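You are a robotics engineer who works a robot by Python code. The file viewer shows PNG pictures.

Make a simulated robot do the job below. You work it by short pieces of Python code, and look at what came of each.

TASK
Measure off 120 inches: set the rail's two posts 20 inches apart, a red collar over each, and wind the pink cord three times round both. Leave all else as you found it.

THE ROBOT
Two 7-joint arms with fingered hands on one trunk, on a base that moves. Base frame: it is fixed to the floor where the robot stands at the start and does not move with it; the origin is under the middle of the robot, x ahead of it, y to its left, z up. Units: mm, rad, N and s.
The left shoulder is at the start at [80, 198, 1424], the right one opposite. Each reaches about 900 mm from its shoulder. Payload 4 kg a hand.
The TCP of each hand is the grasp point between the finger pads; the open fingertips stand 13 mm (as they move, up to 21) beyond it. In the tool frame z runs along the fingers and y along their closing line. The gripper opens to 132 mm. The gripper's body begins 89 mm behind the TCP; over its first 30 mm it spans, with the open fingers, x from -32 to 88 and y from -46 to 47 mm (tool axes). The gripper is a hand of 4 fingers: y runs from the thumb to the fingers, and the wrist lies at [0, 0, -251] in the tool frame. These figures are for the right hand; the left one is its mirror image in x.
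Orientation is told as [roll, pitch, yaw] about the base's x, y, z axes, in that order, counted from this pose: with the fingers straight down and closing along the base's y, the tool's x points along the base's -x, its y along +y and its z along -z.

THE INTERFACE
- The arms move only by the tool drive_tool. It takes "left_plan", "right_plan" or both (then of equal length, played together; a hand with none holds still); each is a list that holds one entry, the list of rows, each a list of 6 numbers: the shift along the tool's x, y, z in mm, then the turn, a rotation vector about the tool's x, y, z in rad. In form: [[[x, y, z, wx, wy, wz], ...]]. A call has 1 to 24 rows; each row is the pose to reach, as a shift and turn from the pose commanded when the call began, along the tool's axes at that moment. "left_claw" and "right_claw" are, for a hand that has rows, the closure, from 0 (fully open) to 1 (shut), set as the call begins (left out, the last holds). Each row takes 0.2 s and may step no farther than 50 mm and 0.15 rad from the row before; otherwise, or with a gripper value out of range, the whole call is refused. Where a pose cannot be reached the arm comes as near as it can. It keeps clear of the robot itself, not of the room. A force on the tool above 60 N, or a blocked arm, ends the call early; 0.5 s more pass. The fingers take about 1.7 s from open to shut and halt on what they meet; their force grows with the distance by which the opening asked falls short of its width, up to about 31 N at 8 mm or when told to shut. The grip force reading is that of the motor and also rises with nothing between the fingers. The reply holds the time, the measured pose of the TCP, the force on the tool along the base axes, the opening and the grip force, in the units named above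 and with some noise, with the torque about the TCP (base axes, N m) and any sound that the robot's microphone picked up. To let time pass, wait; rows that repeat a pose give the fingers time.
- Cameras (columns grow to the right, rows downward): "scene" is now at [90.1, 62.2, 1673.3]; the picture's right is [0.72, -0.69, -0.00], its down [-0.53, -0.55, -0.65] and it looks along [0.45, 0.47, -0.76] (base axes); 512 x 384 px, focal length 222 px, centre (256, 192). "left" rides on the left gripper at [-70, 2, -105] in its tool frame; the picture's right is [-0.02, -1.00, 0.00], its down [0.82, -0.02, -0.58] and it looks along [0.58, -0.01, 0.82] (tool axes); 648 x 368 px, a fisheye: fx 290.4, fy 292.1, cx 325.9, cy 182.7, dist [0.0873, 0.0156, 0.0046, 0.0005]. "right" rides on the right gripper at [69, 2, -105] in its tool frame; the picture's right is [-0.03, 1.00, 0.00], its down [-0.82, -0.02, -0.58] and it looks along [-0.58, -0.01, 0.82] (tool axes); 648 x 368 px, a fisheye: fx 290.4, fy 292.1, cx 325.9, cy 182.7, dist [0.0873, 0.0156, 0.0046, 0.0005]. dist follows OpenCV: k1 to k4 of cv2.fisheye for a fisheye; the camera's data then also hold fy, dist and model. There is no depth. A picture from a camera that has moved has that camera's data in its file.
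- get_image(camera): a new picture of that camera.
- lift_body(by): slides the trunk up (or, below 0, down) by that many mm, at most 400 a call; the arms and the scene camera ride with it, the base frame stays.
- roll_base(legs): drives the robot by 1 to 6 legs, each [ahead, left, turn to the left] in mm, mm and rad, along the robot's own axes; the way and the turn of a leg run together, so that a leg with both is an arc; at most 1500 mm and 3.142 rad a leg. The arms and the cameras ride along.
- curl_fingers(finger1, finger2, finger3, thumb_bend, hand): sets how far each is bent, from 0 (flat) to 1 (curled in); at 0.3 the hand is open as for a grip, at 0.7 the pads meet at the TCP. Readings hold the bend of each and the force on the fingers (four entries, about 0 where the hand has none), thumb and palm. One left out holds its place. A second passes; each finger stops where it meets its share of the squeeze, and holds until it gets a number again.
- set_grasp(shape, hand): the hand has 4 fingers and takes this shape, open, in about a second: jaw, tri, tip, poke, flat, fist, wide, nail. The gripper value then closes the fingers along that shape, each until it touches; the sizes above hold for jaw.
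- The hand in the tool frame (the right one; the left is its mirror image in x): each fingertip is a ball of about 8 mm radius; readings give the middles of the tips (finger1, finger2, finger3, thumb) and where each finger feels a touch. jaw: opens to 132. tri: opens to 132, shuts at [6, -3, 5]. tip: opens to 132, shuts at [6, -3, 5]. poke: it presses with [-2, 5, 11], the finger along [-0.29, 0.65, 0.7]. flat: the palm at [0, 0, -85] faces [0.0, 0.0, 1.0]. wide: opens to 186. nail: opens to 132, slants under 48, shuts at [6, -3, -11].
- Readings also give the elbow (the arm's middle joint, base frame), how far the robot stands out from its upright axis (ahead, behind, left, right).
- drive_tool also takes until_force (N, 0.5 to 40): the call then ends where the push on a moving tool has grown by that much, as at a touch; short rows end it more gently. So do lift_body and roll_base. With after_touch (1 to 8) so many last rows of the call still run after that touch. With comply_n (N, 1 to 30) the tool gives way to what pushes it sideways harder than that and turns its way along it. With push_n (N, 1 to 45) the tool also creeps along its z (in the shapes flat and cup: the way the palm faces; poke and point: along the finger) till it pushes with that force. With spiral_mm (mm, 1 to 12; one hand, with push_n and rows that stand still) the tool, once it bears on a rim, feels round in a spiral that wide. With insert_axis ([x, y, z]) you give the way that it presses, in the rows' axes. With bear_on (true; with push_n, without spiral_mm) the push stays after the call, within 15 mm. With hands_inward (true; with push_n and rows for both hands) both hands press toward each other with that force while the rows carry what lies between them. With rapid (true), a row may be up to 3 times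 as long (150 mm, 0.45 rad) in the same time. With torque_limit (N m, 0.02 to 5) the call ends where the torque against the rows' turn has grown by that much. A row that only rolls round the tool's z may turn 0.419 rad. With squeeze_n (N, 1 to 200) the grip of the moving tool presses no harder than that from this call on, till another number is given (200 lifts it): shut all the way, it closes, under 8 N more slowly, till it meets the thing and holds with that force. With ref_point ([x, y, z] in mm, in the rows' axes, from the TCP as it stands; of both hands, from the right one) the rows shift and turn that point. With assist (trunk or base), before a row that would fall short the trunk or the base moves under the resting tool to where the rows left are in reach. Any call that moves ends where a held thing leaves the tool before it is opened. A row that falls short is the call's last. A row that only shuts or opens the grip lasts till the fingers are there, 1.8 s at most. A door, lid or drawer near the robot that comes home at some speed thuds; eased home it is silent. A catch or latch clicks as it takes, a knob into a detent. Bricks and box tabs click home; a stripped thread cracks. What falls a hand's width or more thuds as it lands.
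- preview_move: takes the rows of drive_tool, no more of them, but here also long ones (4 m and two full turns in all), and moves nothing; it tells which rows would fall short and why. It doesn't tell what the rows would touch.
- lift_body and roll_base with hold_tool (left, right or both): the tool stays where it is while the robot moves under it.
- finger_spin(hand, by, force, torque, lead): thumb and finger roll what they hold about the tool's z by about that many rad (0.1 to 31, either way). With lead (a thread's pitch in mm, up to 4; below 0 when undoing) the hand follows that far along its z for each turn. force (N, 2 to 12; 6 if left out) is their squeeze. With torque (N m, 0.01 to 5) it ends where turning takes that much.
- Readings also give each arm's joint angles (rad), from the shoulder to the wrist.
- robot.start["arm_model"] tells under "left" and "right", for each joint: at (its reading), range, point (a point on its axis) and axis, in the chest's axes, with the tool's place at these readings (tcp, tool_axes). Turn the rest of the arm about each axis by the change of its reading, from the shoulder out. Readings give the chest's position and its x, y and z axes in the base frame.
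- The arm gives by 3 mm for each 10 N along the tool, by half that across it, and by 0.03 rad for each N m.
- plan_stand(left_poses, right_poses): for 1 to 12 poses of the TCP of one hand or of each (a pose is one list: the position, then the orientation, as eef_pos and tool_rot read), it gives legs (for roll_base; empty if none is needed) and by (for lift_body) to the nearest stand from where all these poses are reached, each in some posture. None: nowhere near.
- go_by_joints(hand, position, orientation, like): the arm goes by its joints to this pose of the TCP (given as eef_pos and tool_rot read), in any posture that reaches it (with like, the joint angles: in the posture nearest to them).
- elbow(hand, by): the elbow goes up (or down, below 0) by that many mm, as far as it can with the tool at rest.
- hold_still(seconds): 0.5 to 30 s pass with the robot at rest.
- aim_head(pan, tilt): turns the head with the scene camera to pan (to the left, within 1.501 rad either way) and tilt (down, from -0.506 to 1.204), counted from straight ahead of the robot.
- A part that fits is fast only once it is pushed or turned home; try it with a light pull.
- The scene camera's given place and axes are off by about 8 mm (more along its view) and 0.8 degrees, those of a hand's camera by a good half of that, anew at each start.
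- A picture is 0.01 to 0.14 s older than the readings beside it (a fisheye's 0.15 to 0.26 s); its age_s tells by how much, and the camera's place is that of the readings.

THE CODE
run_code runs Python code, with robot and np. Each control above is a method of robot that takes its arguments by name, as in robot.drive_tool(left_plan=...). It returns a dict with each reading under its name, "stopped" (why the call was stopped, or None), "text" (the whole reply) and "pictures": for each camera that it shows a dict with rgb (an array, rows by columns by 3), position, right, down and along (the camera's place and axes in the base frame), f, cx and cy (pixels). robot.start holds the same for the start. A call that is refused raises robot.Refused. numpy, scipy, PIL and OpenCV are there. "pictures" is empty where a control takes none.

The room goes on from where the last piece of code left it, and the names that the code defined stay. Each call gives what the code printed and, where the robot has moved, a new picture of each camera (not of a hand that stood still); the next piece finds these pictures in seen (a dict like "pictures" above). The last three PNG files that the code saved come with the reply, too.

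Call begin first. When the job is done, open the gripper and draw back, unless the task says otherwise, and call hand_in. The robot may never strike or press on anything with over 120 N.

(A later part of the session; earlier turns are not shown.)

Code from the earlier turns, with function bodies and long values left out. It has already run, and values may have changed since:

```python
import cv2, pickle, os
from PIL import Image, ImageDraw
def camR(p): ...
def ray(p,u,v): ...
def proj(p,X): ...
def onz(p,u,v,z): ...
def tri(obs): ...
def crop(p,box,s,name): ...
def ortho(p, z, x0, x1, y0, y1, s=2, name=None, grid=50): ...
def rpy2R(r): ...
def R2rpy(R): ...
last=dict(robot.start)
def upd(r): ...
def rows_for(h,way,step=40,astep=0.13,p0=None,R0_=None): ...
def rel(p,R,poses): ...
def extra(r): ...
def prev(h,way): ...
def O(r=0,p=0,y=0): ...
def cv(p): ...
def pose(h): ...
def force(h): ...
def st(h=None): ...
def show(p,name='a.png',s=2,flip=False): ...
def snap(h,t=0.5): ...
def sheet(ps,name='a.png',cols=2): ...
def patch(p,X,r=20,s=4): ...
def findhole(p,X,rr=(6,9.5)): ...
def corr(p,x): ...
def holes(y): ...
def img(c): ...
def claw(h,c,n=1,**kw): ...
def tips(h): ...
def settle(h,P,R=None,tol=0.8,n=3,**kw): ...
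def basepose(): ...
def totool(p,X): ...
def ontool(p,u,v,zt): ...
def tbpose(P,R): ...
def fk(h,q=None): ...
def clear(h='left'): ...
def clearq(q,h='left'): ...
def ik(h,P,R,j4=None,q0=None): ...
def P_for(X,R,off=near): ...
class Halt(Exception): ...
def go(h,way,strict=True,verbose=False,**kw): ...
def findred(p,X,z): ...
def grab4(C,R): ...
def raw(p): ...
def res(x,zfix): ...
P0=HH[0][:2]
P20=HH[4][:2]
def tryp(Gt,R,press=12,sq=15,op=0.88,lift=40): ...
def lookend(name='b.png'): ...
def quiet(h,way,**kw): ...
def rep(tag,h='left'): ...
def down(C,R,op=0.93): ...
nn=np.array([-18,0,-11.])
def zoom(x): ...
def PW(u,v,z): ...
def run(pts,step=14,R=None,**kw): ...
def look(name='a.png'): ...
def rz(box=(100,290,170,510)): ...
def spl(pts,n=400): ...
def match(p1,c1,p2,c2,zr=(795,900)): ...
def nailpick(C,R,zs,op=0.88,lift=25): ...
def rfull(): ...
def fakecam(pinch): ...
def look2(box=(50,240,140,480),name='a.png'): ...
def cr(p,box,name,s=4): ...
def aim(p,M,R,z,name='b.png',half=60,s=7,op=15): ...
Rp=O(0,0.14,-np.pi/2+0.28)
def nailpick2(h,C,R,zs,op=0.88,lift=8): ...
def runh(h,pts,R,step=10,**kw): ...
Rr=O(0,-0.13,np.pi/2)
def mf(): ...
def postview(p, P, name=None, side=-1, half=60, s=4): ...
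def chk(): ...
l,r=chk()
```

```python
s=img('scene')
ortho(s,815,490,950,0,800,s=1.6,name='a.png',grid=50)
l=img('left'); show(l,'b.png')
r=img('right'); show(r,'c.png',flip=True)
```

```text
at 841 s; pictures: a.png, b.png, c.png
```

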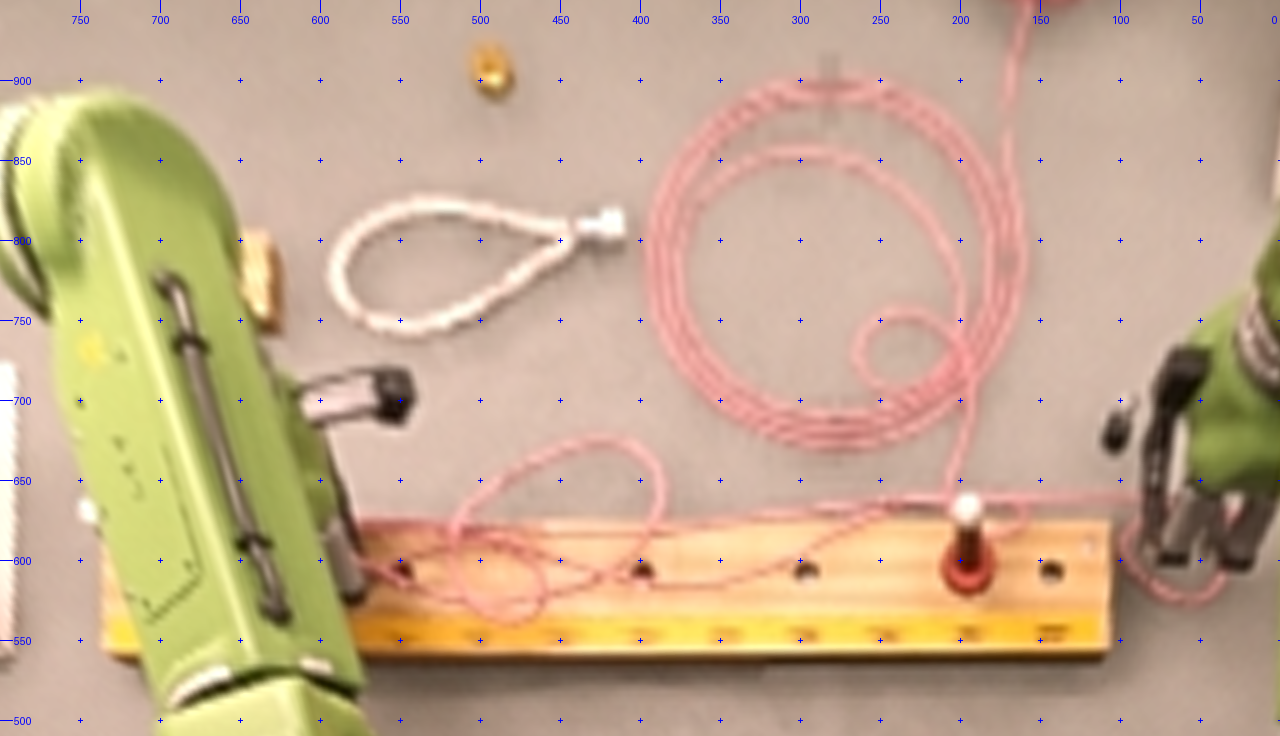

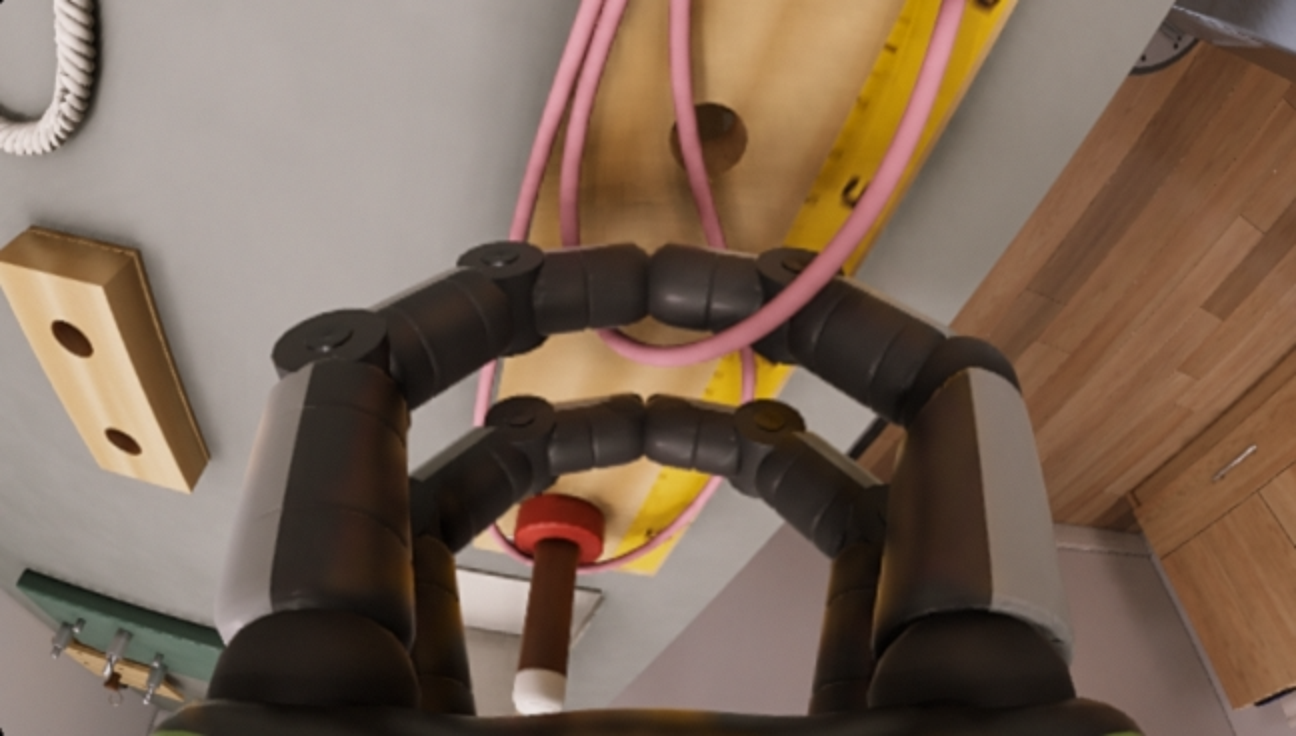

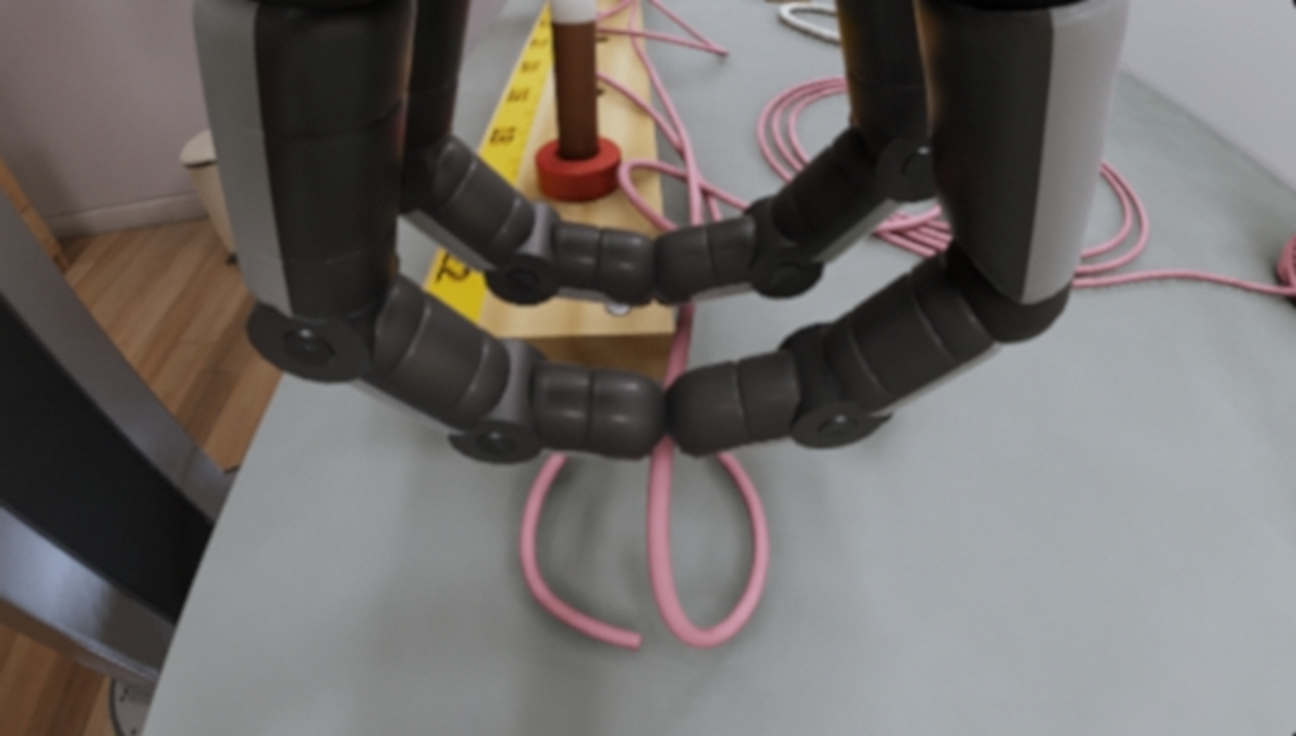

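```python
runh('left',[(603,560,862)],Rp,step=8)
claw('left',0.3,n=6,squeeze_n=25)
a=snap('left',1.0)
p,R=pose('left')
go('left',(p+[0,0,70],None),step=10)
b=snap('left')
go('left',(np.array([620,500,990.]),O(0,-0.5,-np.pi/2)),step=25,claw=0.0)
c=snap('left')
sheet([a,b,c]); ortho(c,825,520,740,300,760,s=3,name='b.png',grid=50)
```

```text
left at [603. 559. 860.] F [-0.5 -0.5  0.2] wall 5s None []
at 850 s; pictures: scene, left, a.png, b.png
```

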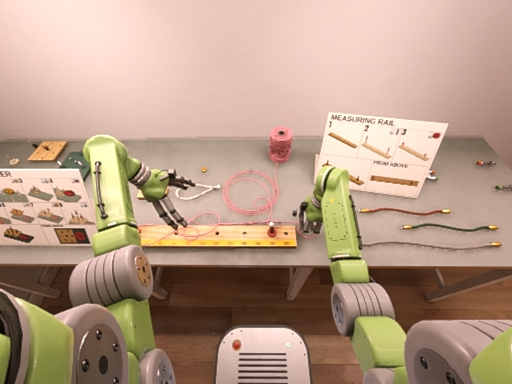

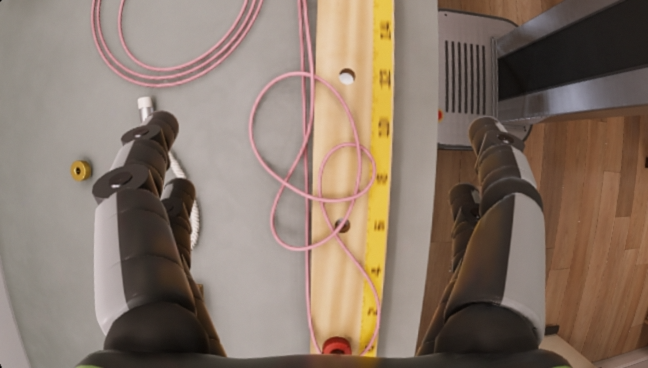

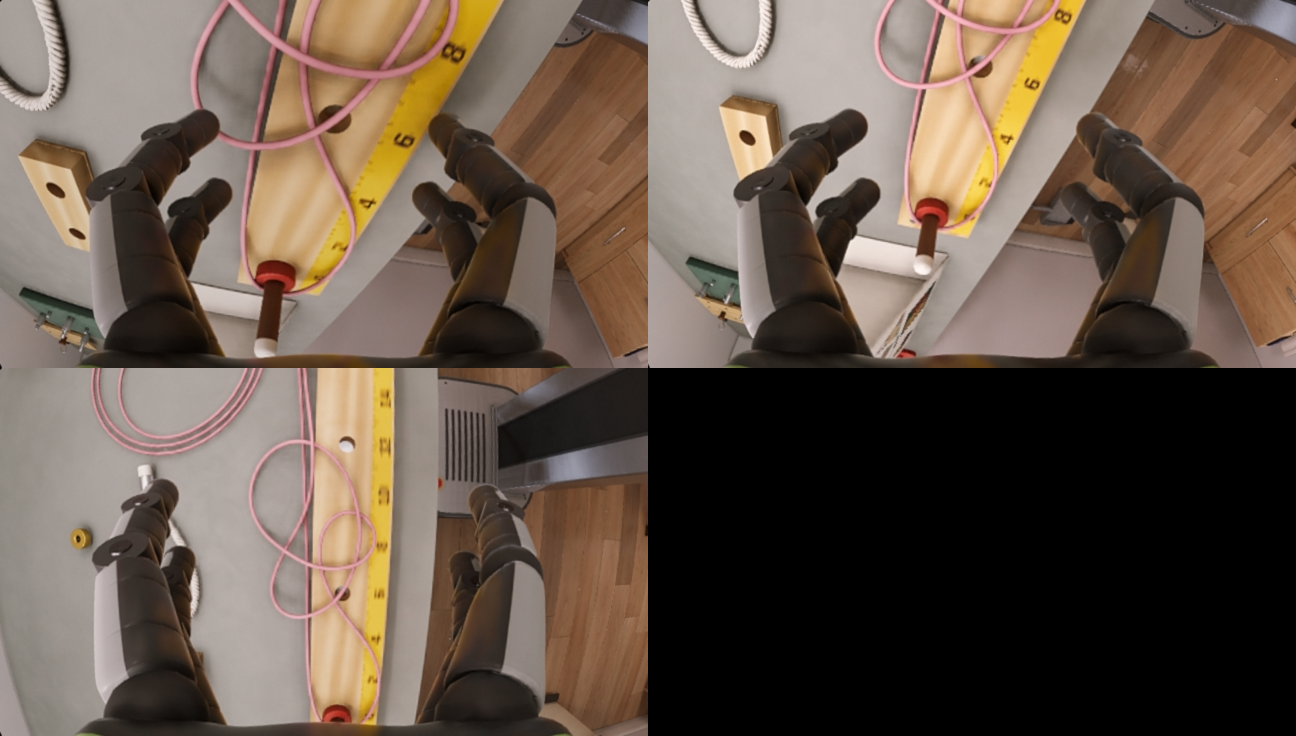

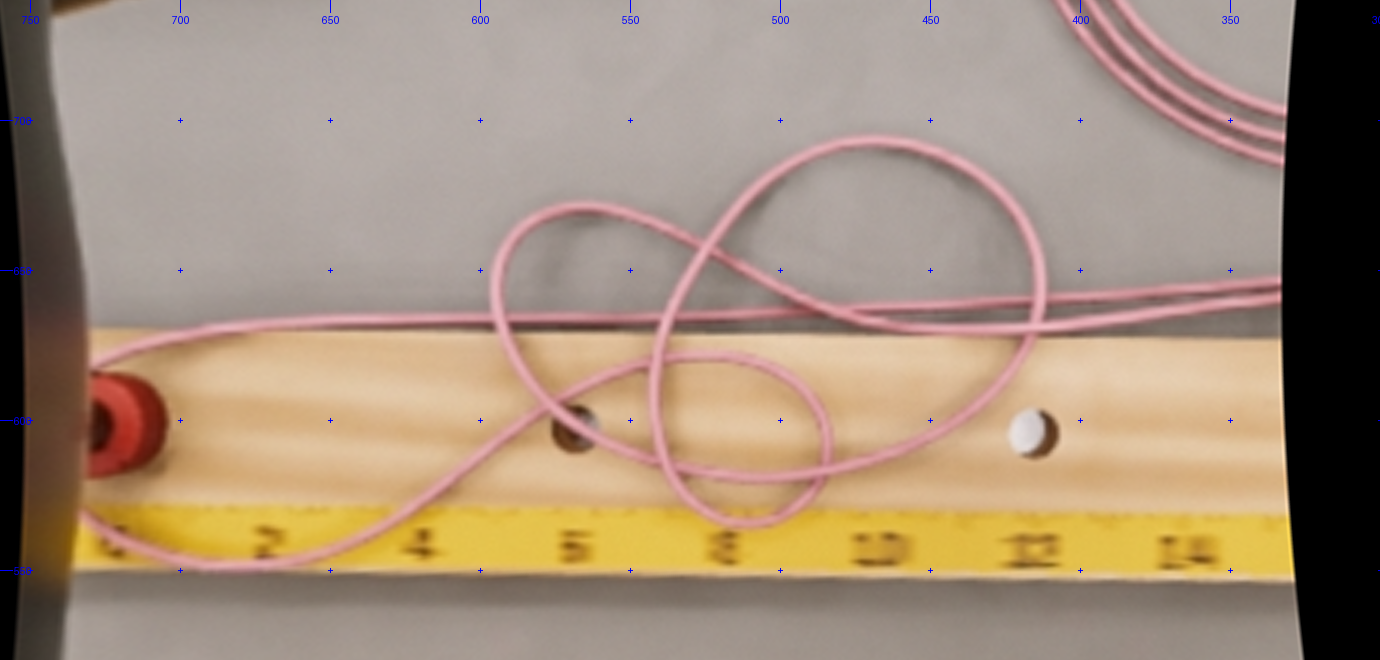

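```python
v1=c
go('left',(np.array([620,525,905.]),O(0,-0.45,-np.pi/2)),step=20)
v2=snap('left')
go('left',(np.array([630,500,905.]),O(0,0.1,-np.pi/2)),step=20)
v3=snap('left')
ortho(v2,828,545,705,395,615,s=6,name='a.png',grid=20); ortho(v3,828,545,705,395,615,s=6,name='b.png',grid=20)
print(v2['position'],v3['position'])
```

```text
left T pos [630.9 503.9 908. ] rot [ 0.002  0.101 -1.574] F [-0.2 -0.6  0.2] w 132.1 gf 0.1 ff [0.0, 0.0, 0.0, 0.0, 0.0, 0.1]
  err 5.0 mm 0.004 rad ["left joints allow a turn about the tool's z of: [4.014, -2.269]", 'stops so far: 2']
[ 618.198  507.705 1033.241] [ 630.181  423.065 1008.708]
at 854 s; pictures: scene, left, a.png, b.png
```

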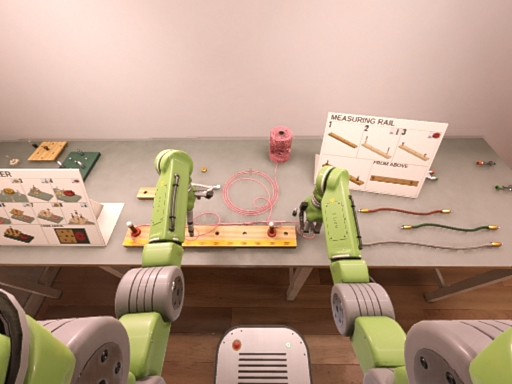

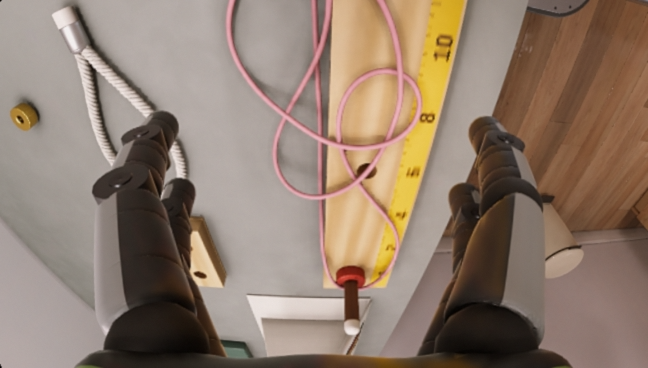

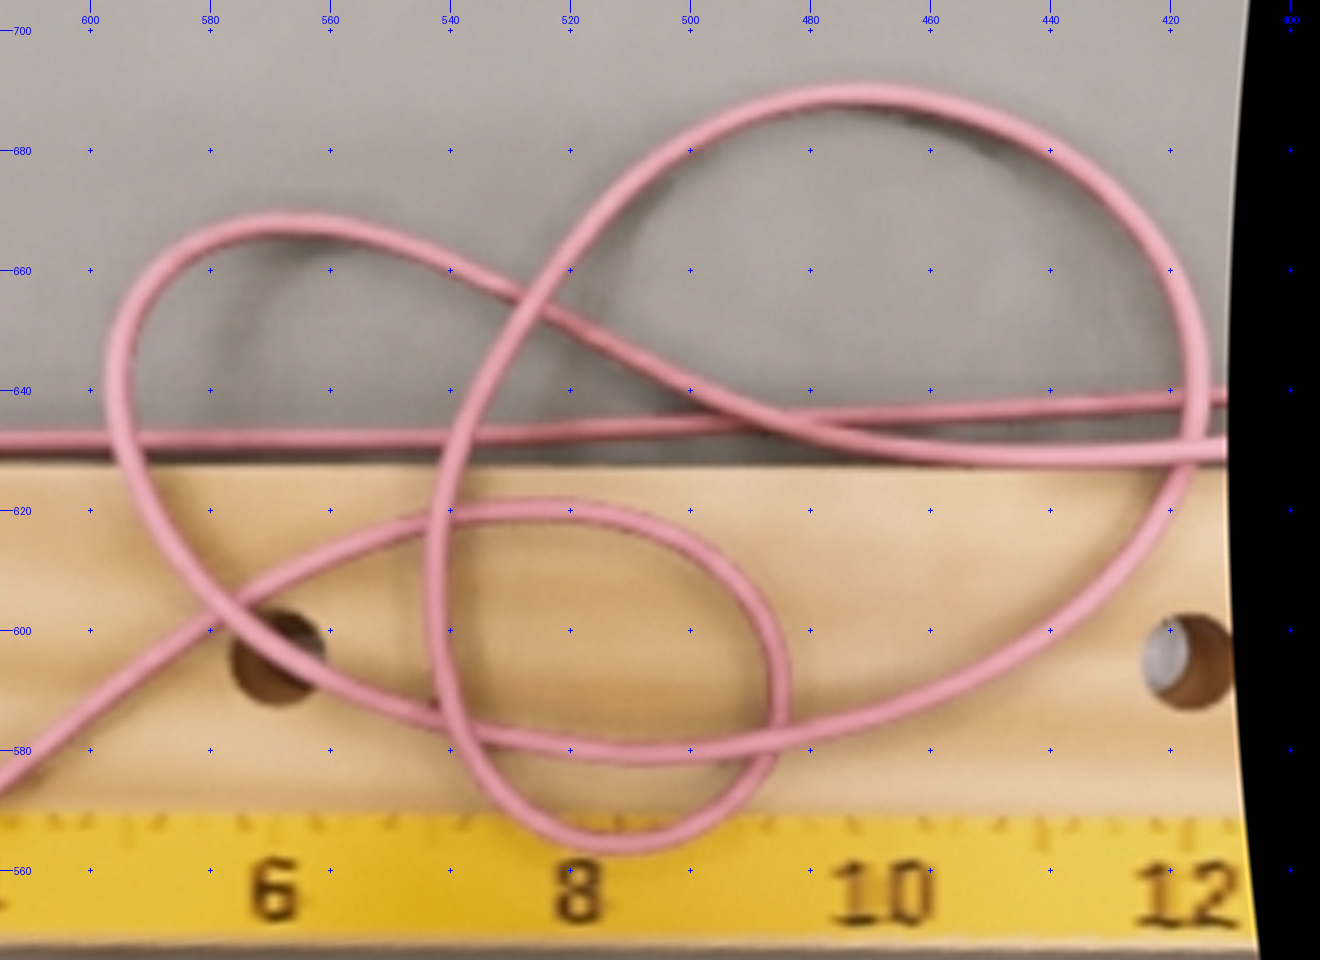

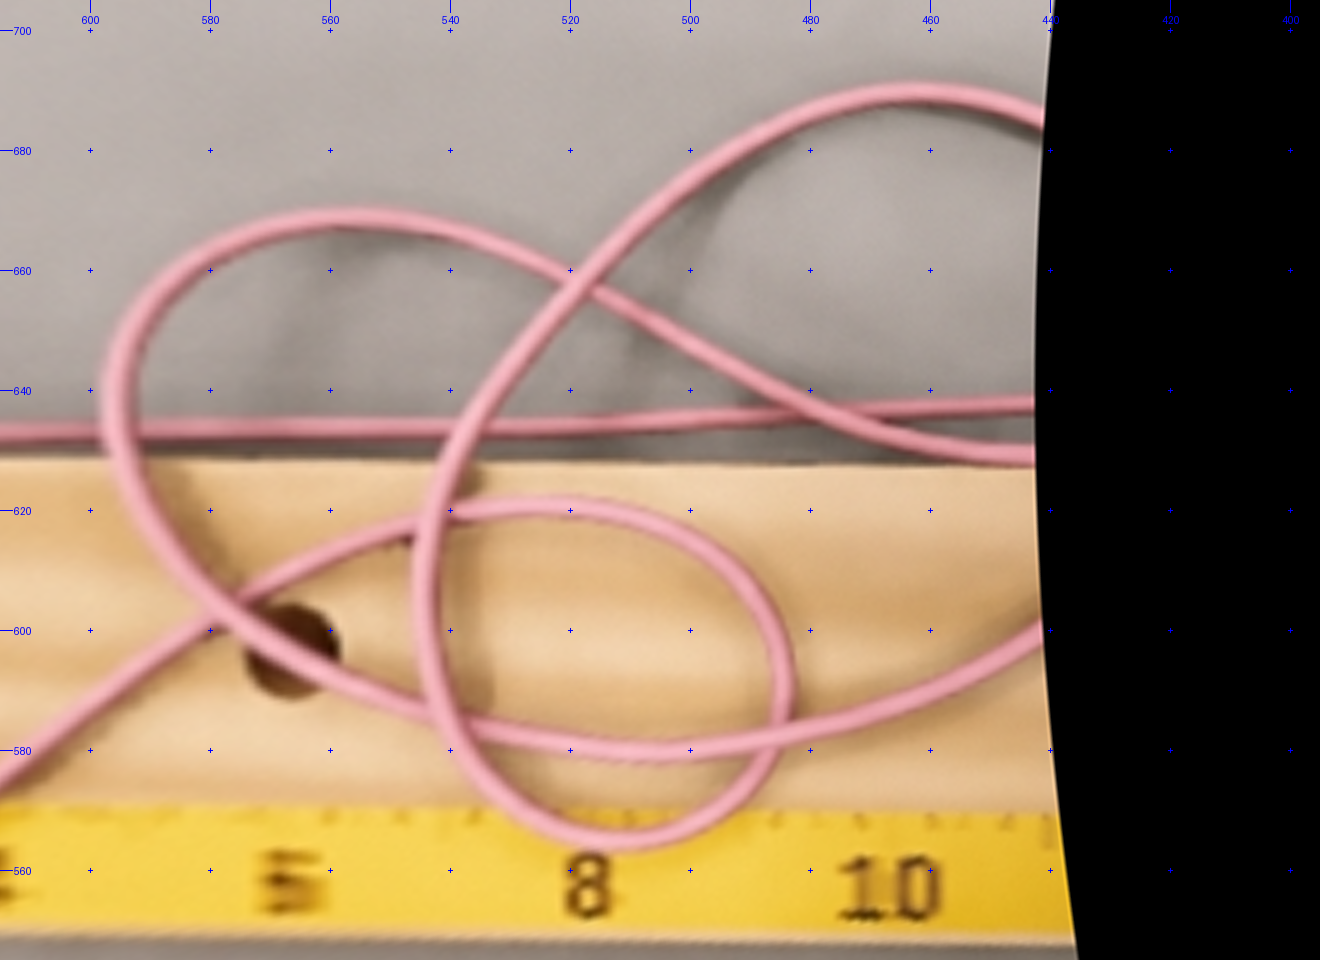

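```python
def RL(cw,tilt=0.13): return O(0,tilt,-np.pi/2-np.radians(cw))
M=np.array([682,430.])
way=[(np.array([660,460,950.]),RL(60)),(np.array([670,440,950.]),RL(140)),(P_for((M[0],M[1],900),RL(210),nn),RL(210))]
r=prev('left',way)
```

```text
left hand would fall short: row 3 (row 3: joint 4, 7 at its end (1 is at the shoulder); short by 3.0 mm and 0.279 rad; another posture of the arm reaches the last pose; with assist the robot looks for a place from which the rows are in reach)
left fingertips at the last pose, as now bent (base frame): [[524.0, 568.0, 882.0], [512.0, 534.0, 887.0], [652.0, 484.0, 888.0], [664.0, 519.0, 882.0]]
at 854 s; pictures: scene
```

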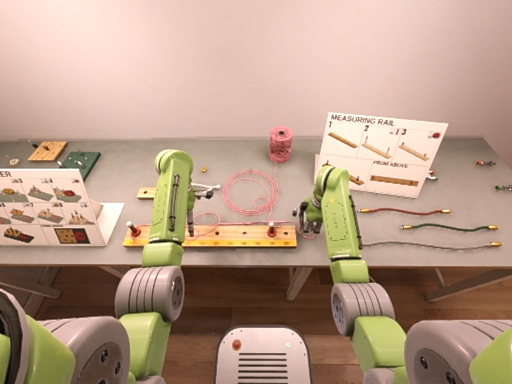

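```python
M=np.array([687,436.])
for cw in (190,198):
    way=[(np.array([660,460,950.]),RL(60)),(np.array([670,440,950.]),RL(140)),(P_for((M[0],M[1],900),RL(cw),nn),RL(cw)),(P_for((M[0],M[1],808),RL(cw),nn),RL(cw))]
    r=prev('left',way)
print(last['left_joint angles'],last['left_elbow'])
print([(j['range']) for j in robot.start['arm_model']['left']['joints']] if 'joints' in robot.start['arm_model']['left'] else robot.start['arm_model']['left'])
```

```text
left hand would fall short: row 3, 4 (row 3: joint 4, 7 at its end (1 is at the shoulder); short by 7.0 mm and 0.611 rad; another posture of the arm reaches the last pose; with assist the robot looks for a place from which the rows are in reach)
left fingertips at the last pose, as now bent (base frame): [[524.0, 549.0, 790.0], [525.0, 513.0, 795.0], [673.0, 515.0, 796.0], [672.0, 551.0, 790.0]]
left hand would fall short: row 3, 4 (row 3: joint 4, 7 at its end (1 is at the shoulder); short by 5.0 mm and 0.471 rad; another posture of the arm reaches the last pose; with assist the robot looks for a place from which the rows are in reach)
left fingertips at the last pose, as now bent (base frame): [[525.0, 559.0, 790.0], [520.0, 524.0, 795.0], [667.0, 505.0, 796.0], [672.0, 541.0, 790.0]]
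[0.068, -0.297, 1.45, 0.602, 0.656, -2.164, 0.66] [235.9, 504.3, 1137.6]
{'at': [0.76637, -0.65869, 0.79604, 1.78024, 0.96464, -2.47505, 1.76924], 'range': [[-1.8675, 1.8675], [-1.15192, 2.16421], [-0.45379, 1.65806], [0.03491, 2.56563], [-2.86234, 2.86234], [-2.86234, 2.86234], [-3.00197, 3.00197]], 'point': [[78.3, 196.1, 100.5], [78.4, 196.2, 0.4], [4.5, 125.1, -132.5], [47.0, 165.9, -293.9], [122.0, 238.1, -294.5], [262.5, 373.3, -223.7], [262.6, 373.5, -293.7]], 'axis': [[-0.0011, -0.0009, 1.0], [0.6935, -0.7205, 0.0001], [0.6935, -0.7205, 0.0001], [0.6935, -0.7205, 0.0001], [-0.6773, -0.6519, -0.3411], [-0.1716, -0.8498, 0.4984], [-0.0012, -0.0018, 1.0]], 'slides': [False, False, False, False, False, False, False], 'tcp': [262.8, 373.8, -475.0], 'tool_axes': [[-1.0, 0.0003, -0.0012], [0.0003, 1.0, 0.0018], [0.0012, 0.0018, -1.0]]}
at 854 s; pictures: scene
```

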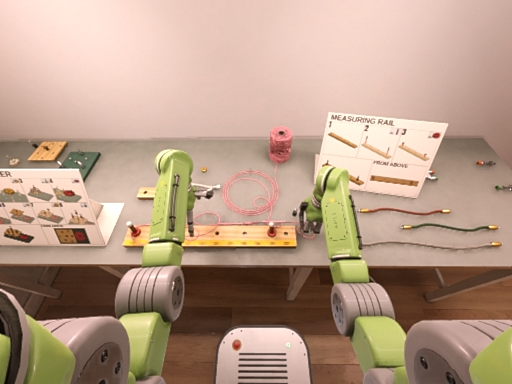

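```python
go('left',[(np.array([660,460,960.]),RL(60)),(np.array([670,440,960.]),RL(130))],step=30,claw=0.88)
M=np.array([684,432.])
r=prev('left',[(P_for((M[0],M[1],900),RL(212),nn),RL(212)),(P_for((M[0],M[1],808),RL(212),nn),RL(212))])
print(last['left_joint angles'])
```

```text
every row is in reach
left fingertips at the last pose, as now bent (base frame): [[582.0, 553.0, 807.0], [569.0, 520.0, 811.0], [599.0, 508.0, 811.0], [612.0, 542.0, 806.0]]
[0.024, -0.15, 1.267, 0.845, 0.969, -2.36, -1.388]
at 858 s; pictures: scene, left
```

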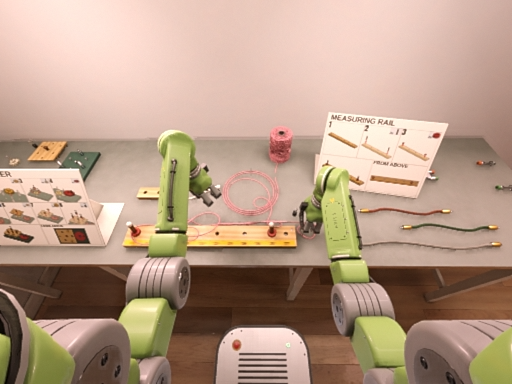

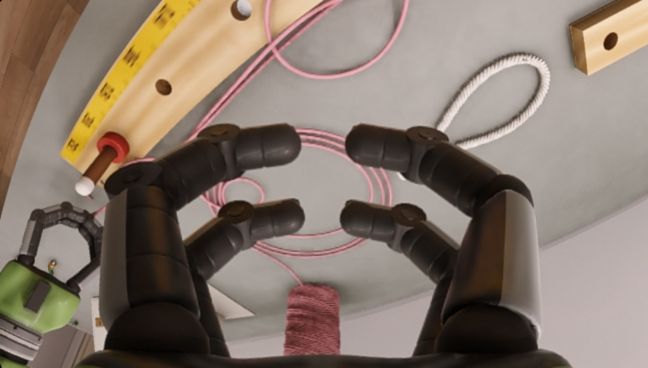

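```python
Rp=RL(212)
go('left',[(P_for((M[0],M[1],900),Rp,nn),Rp)],step=20)
go('left',[(P_for((M[0],M[1],850),Rp,nn),Rp)],step=8,until_force=4)
print(tips('left').round(1))
a=snap('left'); aim(a,M,Rp,806)
```

```text
[[670.9 440.1 848. ]
 [652.4 410.3 852.9]
 [680.5 393.9 852.3]
 [698.4 423.5 848. ]]
at 864 s; pictures: scene, left, b.png
```

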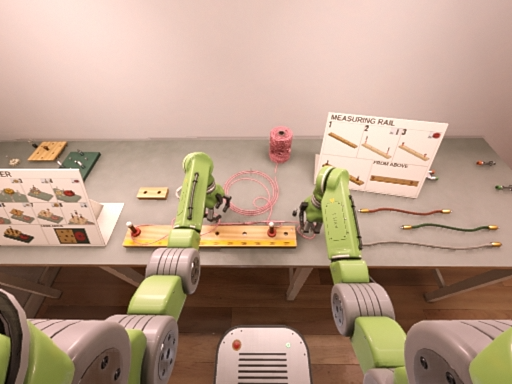

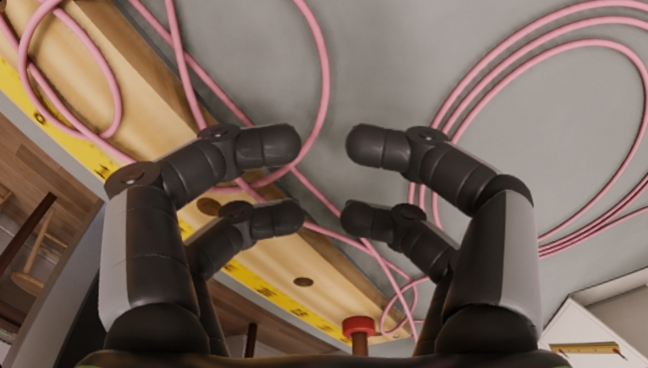

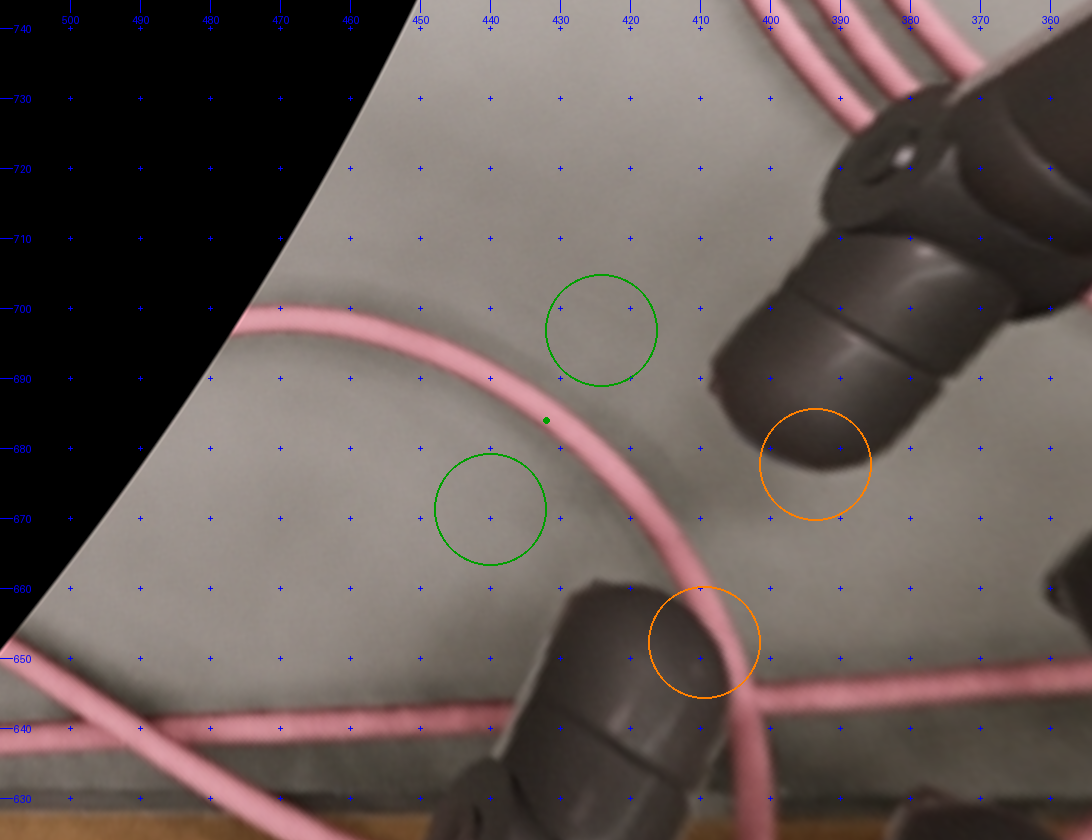

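```python
Rp=RL(196,0.21); M=np.array([689.5,440.])
go('left',[(P_for((M[0],M[1],828),Rp,nn),Rp)],step=4,astep=0.05,until_force=3); rep('hover')
nailpick2('left',M,Rp,808,lift=15)
```

```text
hover tipz [828.1 827.9] y [ 16.  -16.1] F [-0.2  0.8 -0.7] ff [0.0, 0.0, 0.1, 0.0, 0.0, 0.0] gf 0.0 w 15.3
down tipz [810.9 811. ] y [ 16.  -16.1] F [ 1.6 -0.5  0.8] ff [0.0, 0.0, 0.1, 0.0, 0.0, 0.0] gf 0.1 w 15.3
press tipz [808.1 807.6] y [ 16.  -15.2] F [ 1.3 -0.4  2.3] ff [0.4, 0.0, 0.0, 0.0, 1.7, 0.0] gf 0.0 w 16.1
shut tipz [807.9 809.4] y [ 7.1 -6.9] F [-0.2  1.   6.5] ff [2.5, 0.0, 0.0, 0.1, 4.3, 0.0] gf 5.1 w 0.0
up tipz [815.6 815.1] y [ 6.1 -6.9] F [-0.4 -0.2 -0.6] ff [0.0, 0.0, 0.1, 0.1, 0.0, 0.0] gf 11.5 w 0.0
up tipz [831.9 831.4] y [ 6.1 -6.9] F [0.  0.6 0. ] ff [0.0, 0.0, 0.1, 0.0, 0.0, 0.0] gf 11.2 w 0.0
at 877 s; pictures: scene, left, a.png
```

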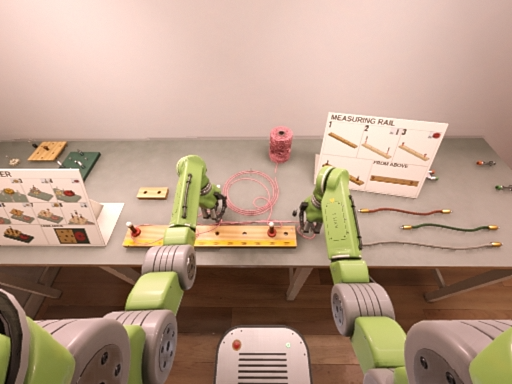

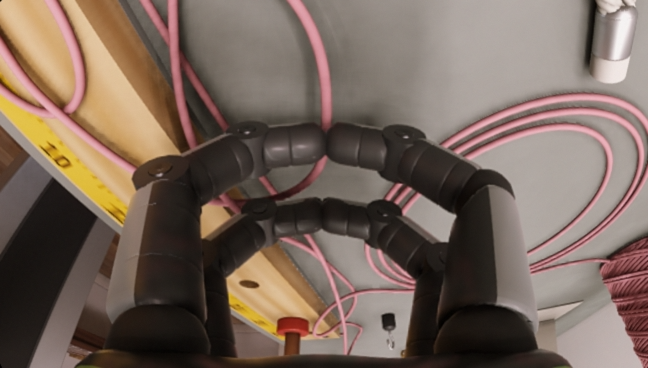

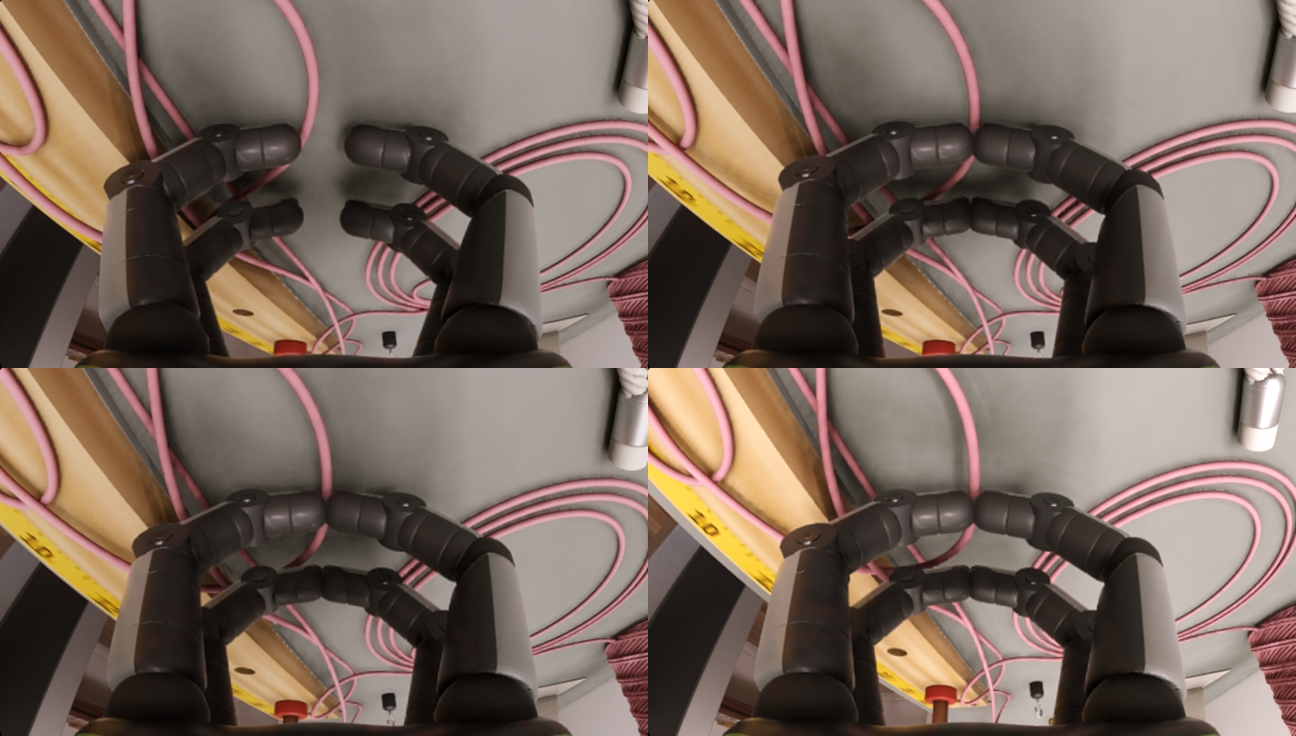

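```python
Rr=O(0,-0.35,np.pi/2)
runh('right',[(625,50,850)],Rr,step=6)
Rp=RL(180,0.15)
runh('left',[(685,430,890),(680,330,905)],Rp,step=10)
def look3(name='a.png'):
    l=snap('left'); r=img('right'); s=img('scene')
    ss=np.array(Image.fromarray(s['rgb'][150:290,90:337]).resize((648,368),Image.BICUBIC))
    sheet([l,r['rgb'][::-1,::-1],ss],name=name); return l,r,s
l,r,s=look3()
```

```text
right at [626.  48. 850.] F [ 0.2 -0.1  0.6] wall 7s None []
left at [682. 331. 907.] F [1.  0.3 0. ] wall 23s None []
at 883 s; pictures: scene, right, left, a.png
```

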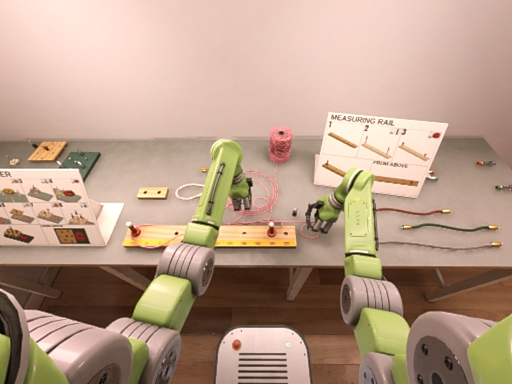

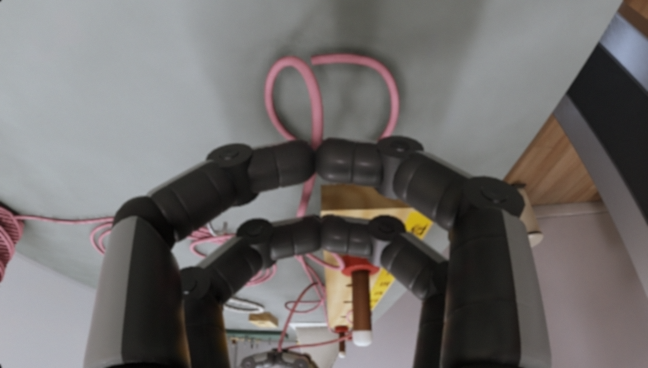

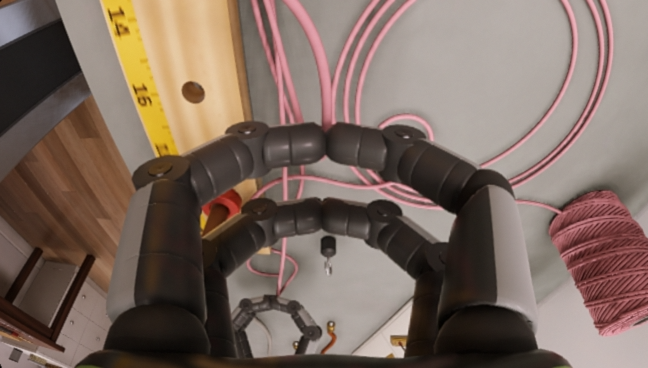

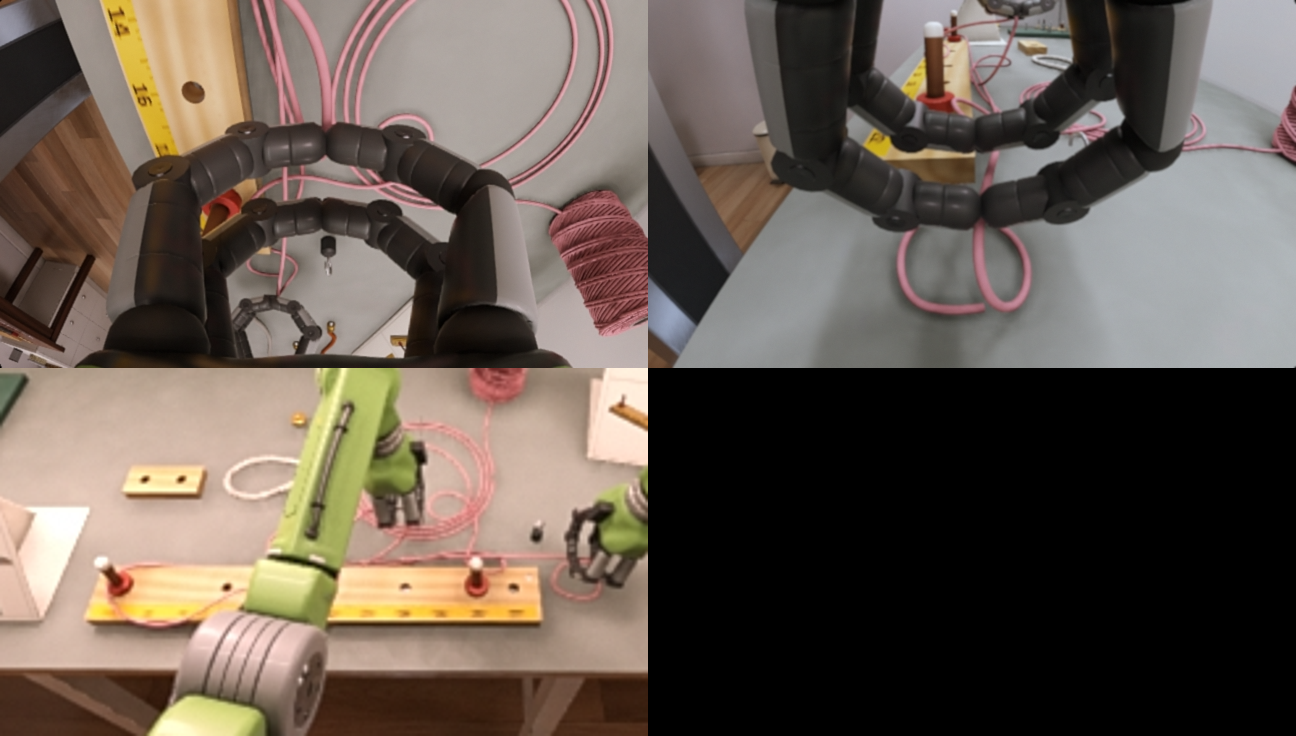

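```python
runh('left',[(676,240,895)],Rp,step=5,until_force=2.5)
print(mf())
l,r,s=look3()
Image.fromarray(s['rgb'][170:270,110:310]).resize((1200,600),Image.BICUBIC).save('b.png')
```

```text
left at [675. 241. 893.] F [ 0.7  0.4 -0.4] wall 15s None []
(array([-0.04,  0.31, -0.1 ]), array([-0.21, -0.06,  0.2 ]), [-0.02, 0.28, 0.05], [-0.16, -0.35, -0.02])
at 889 s; pictures: scene, left, a.png, b.png
```

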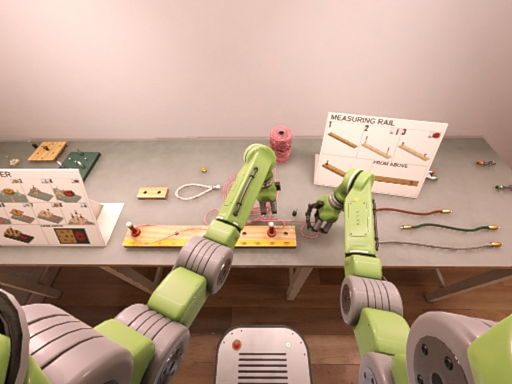

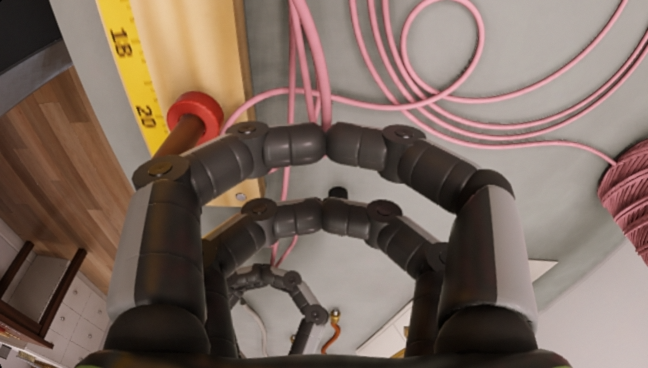

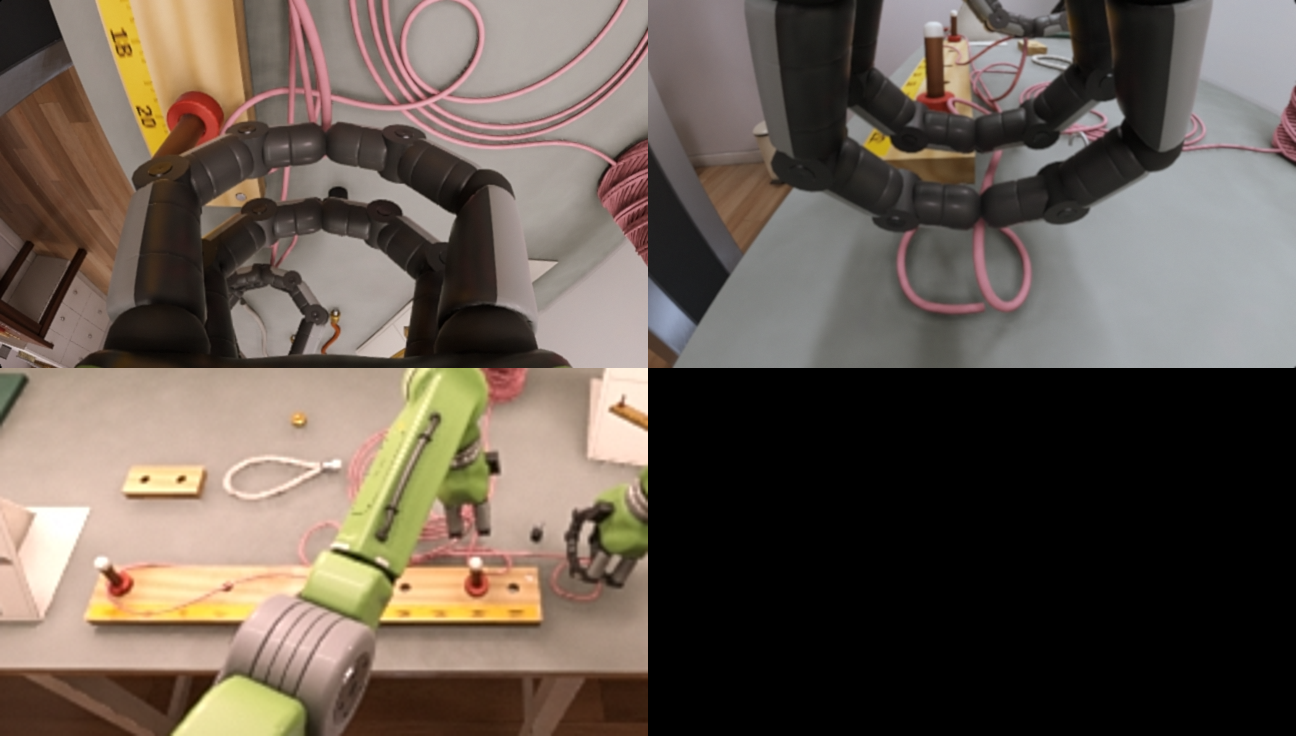

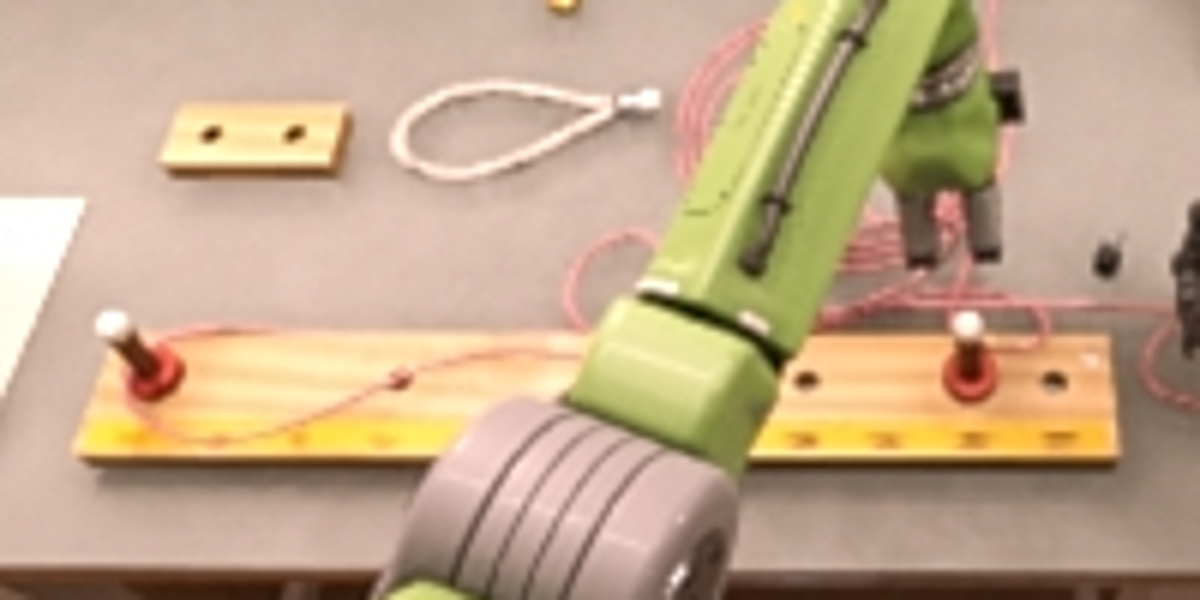

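```python
runh('right',[(628,62,850)],Rr,step=6)
runh('left',[(665,178,915)],Rp,step=5,until_force=2)
print(mf())
l,r,s=look3()
Image.fromarray(s['rgb'][170:270,110:310]).resize((1200,600),Image.BICUBIC).save('b.png')
```

```text
right at [629.  63. 848.] F [-0.3  0.6  0.2] wall 3s None []
left at [666. 177. 915.] F [-0.4  1.   0.3] wall 10s None []
(array([-0.61,  1.13, -0.6 ]), array([ 0.38, -0.17,  0.1 ]), [0.05, 0.06, -0.03], [0.06, 0.16, 0.16])
at 895 s; pictures: scene, right, left, a.png, b.png
```

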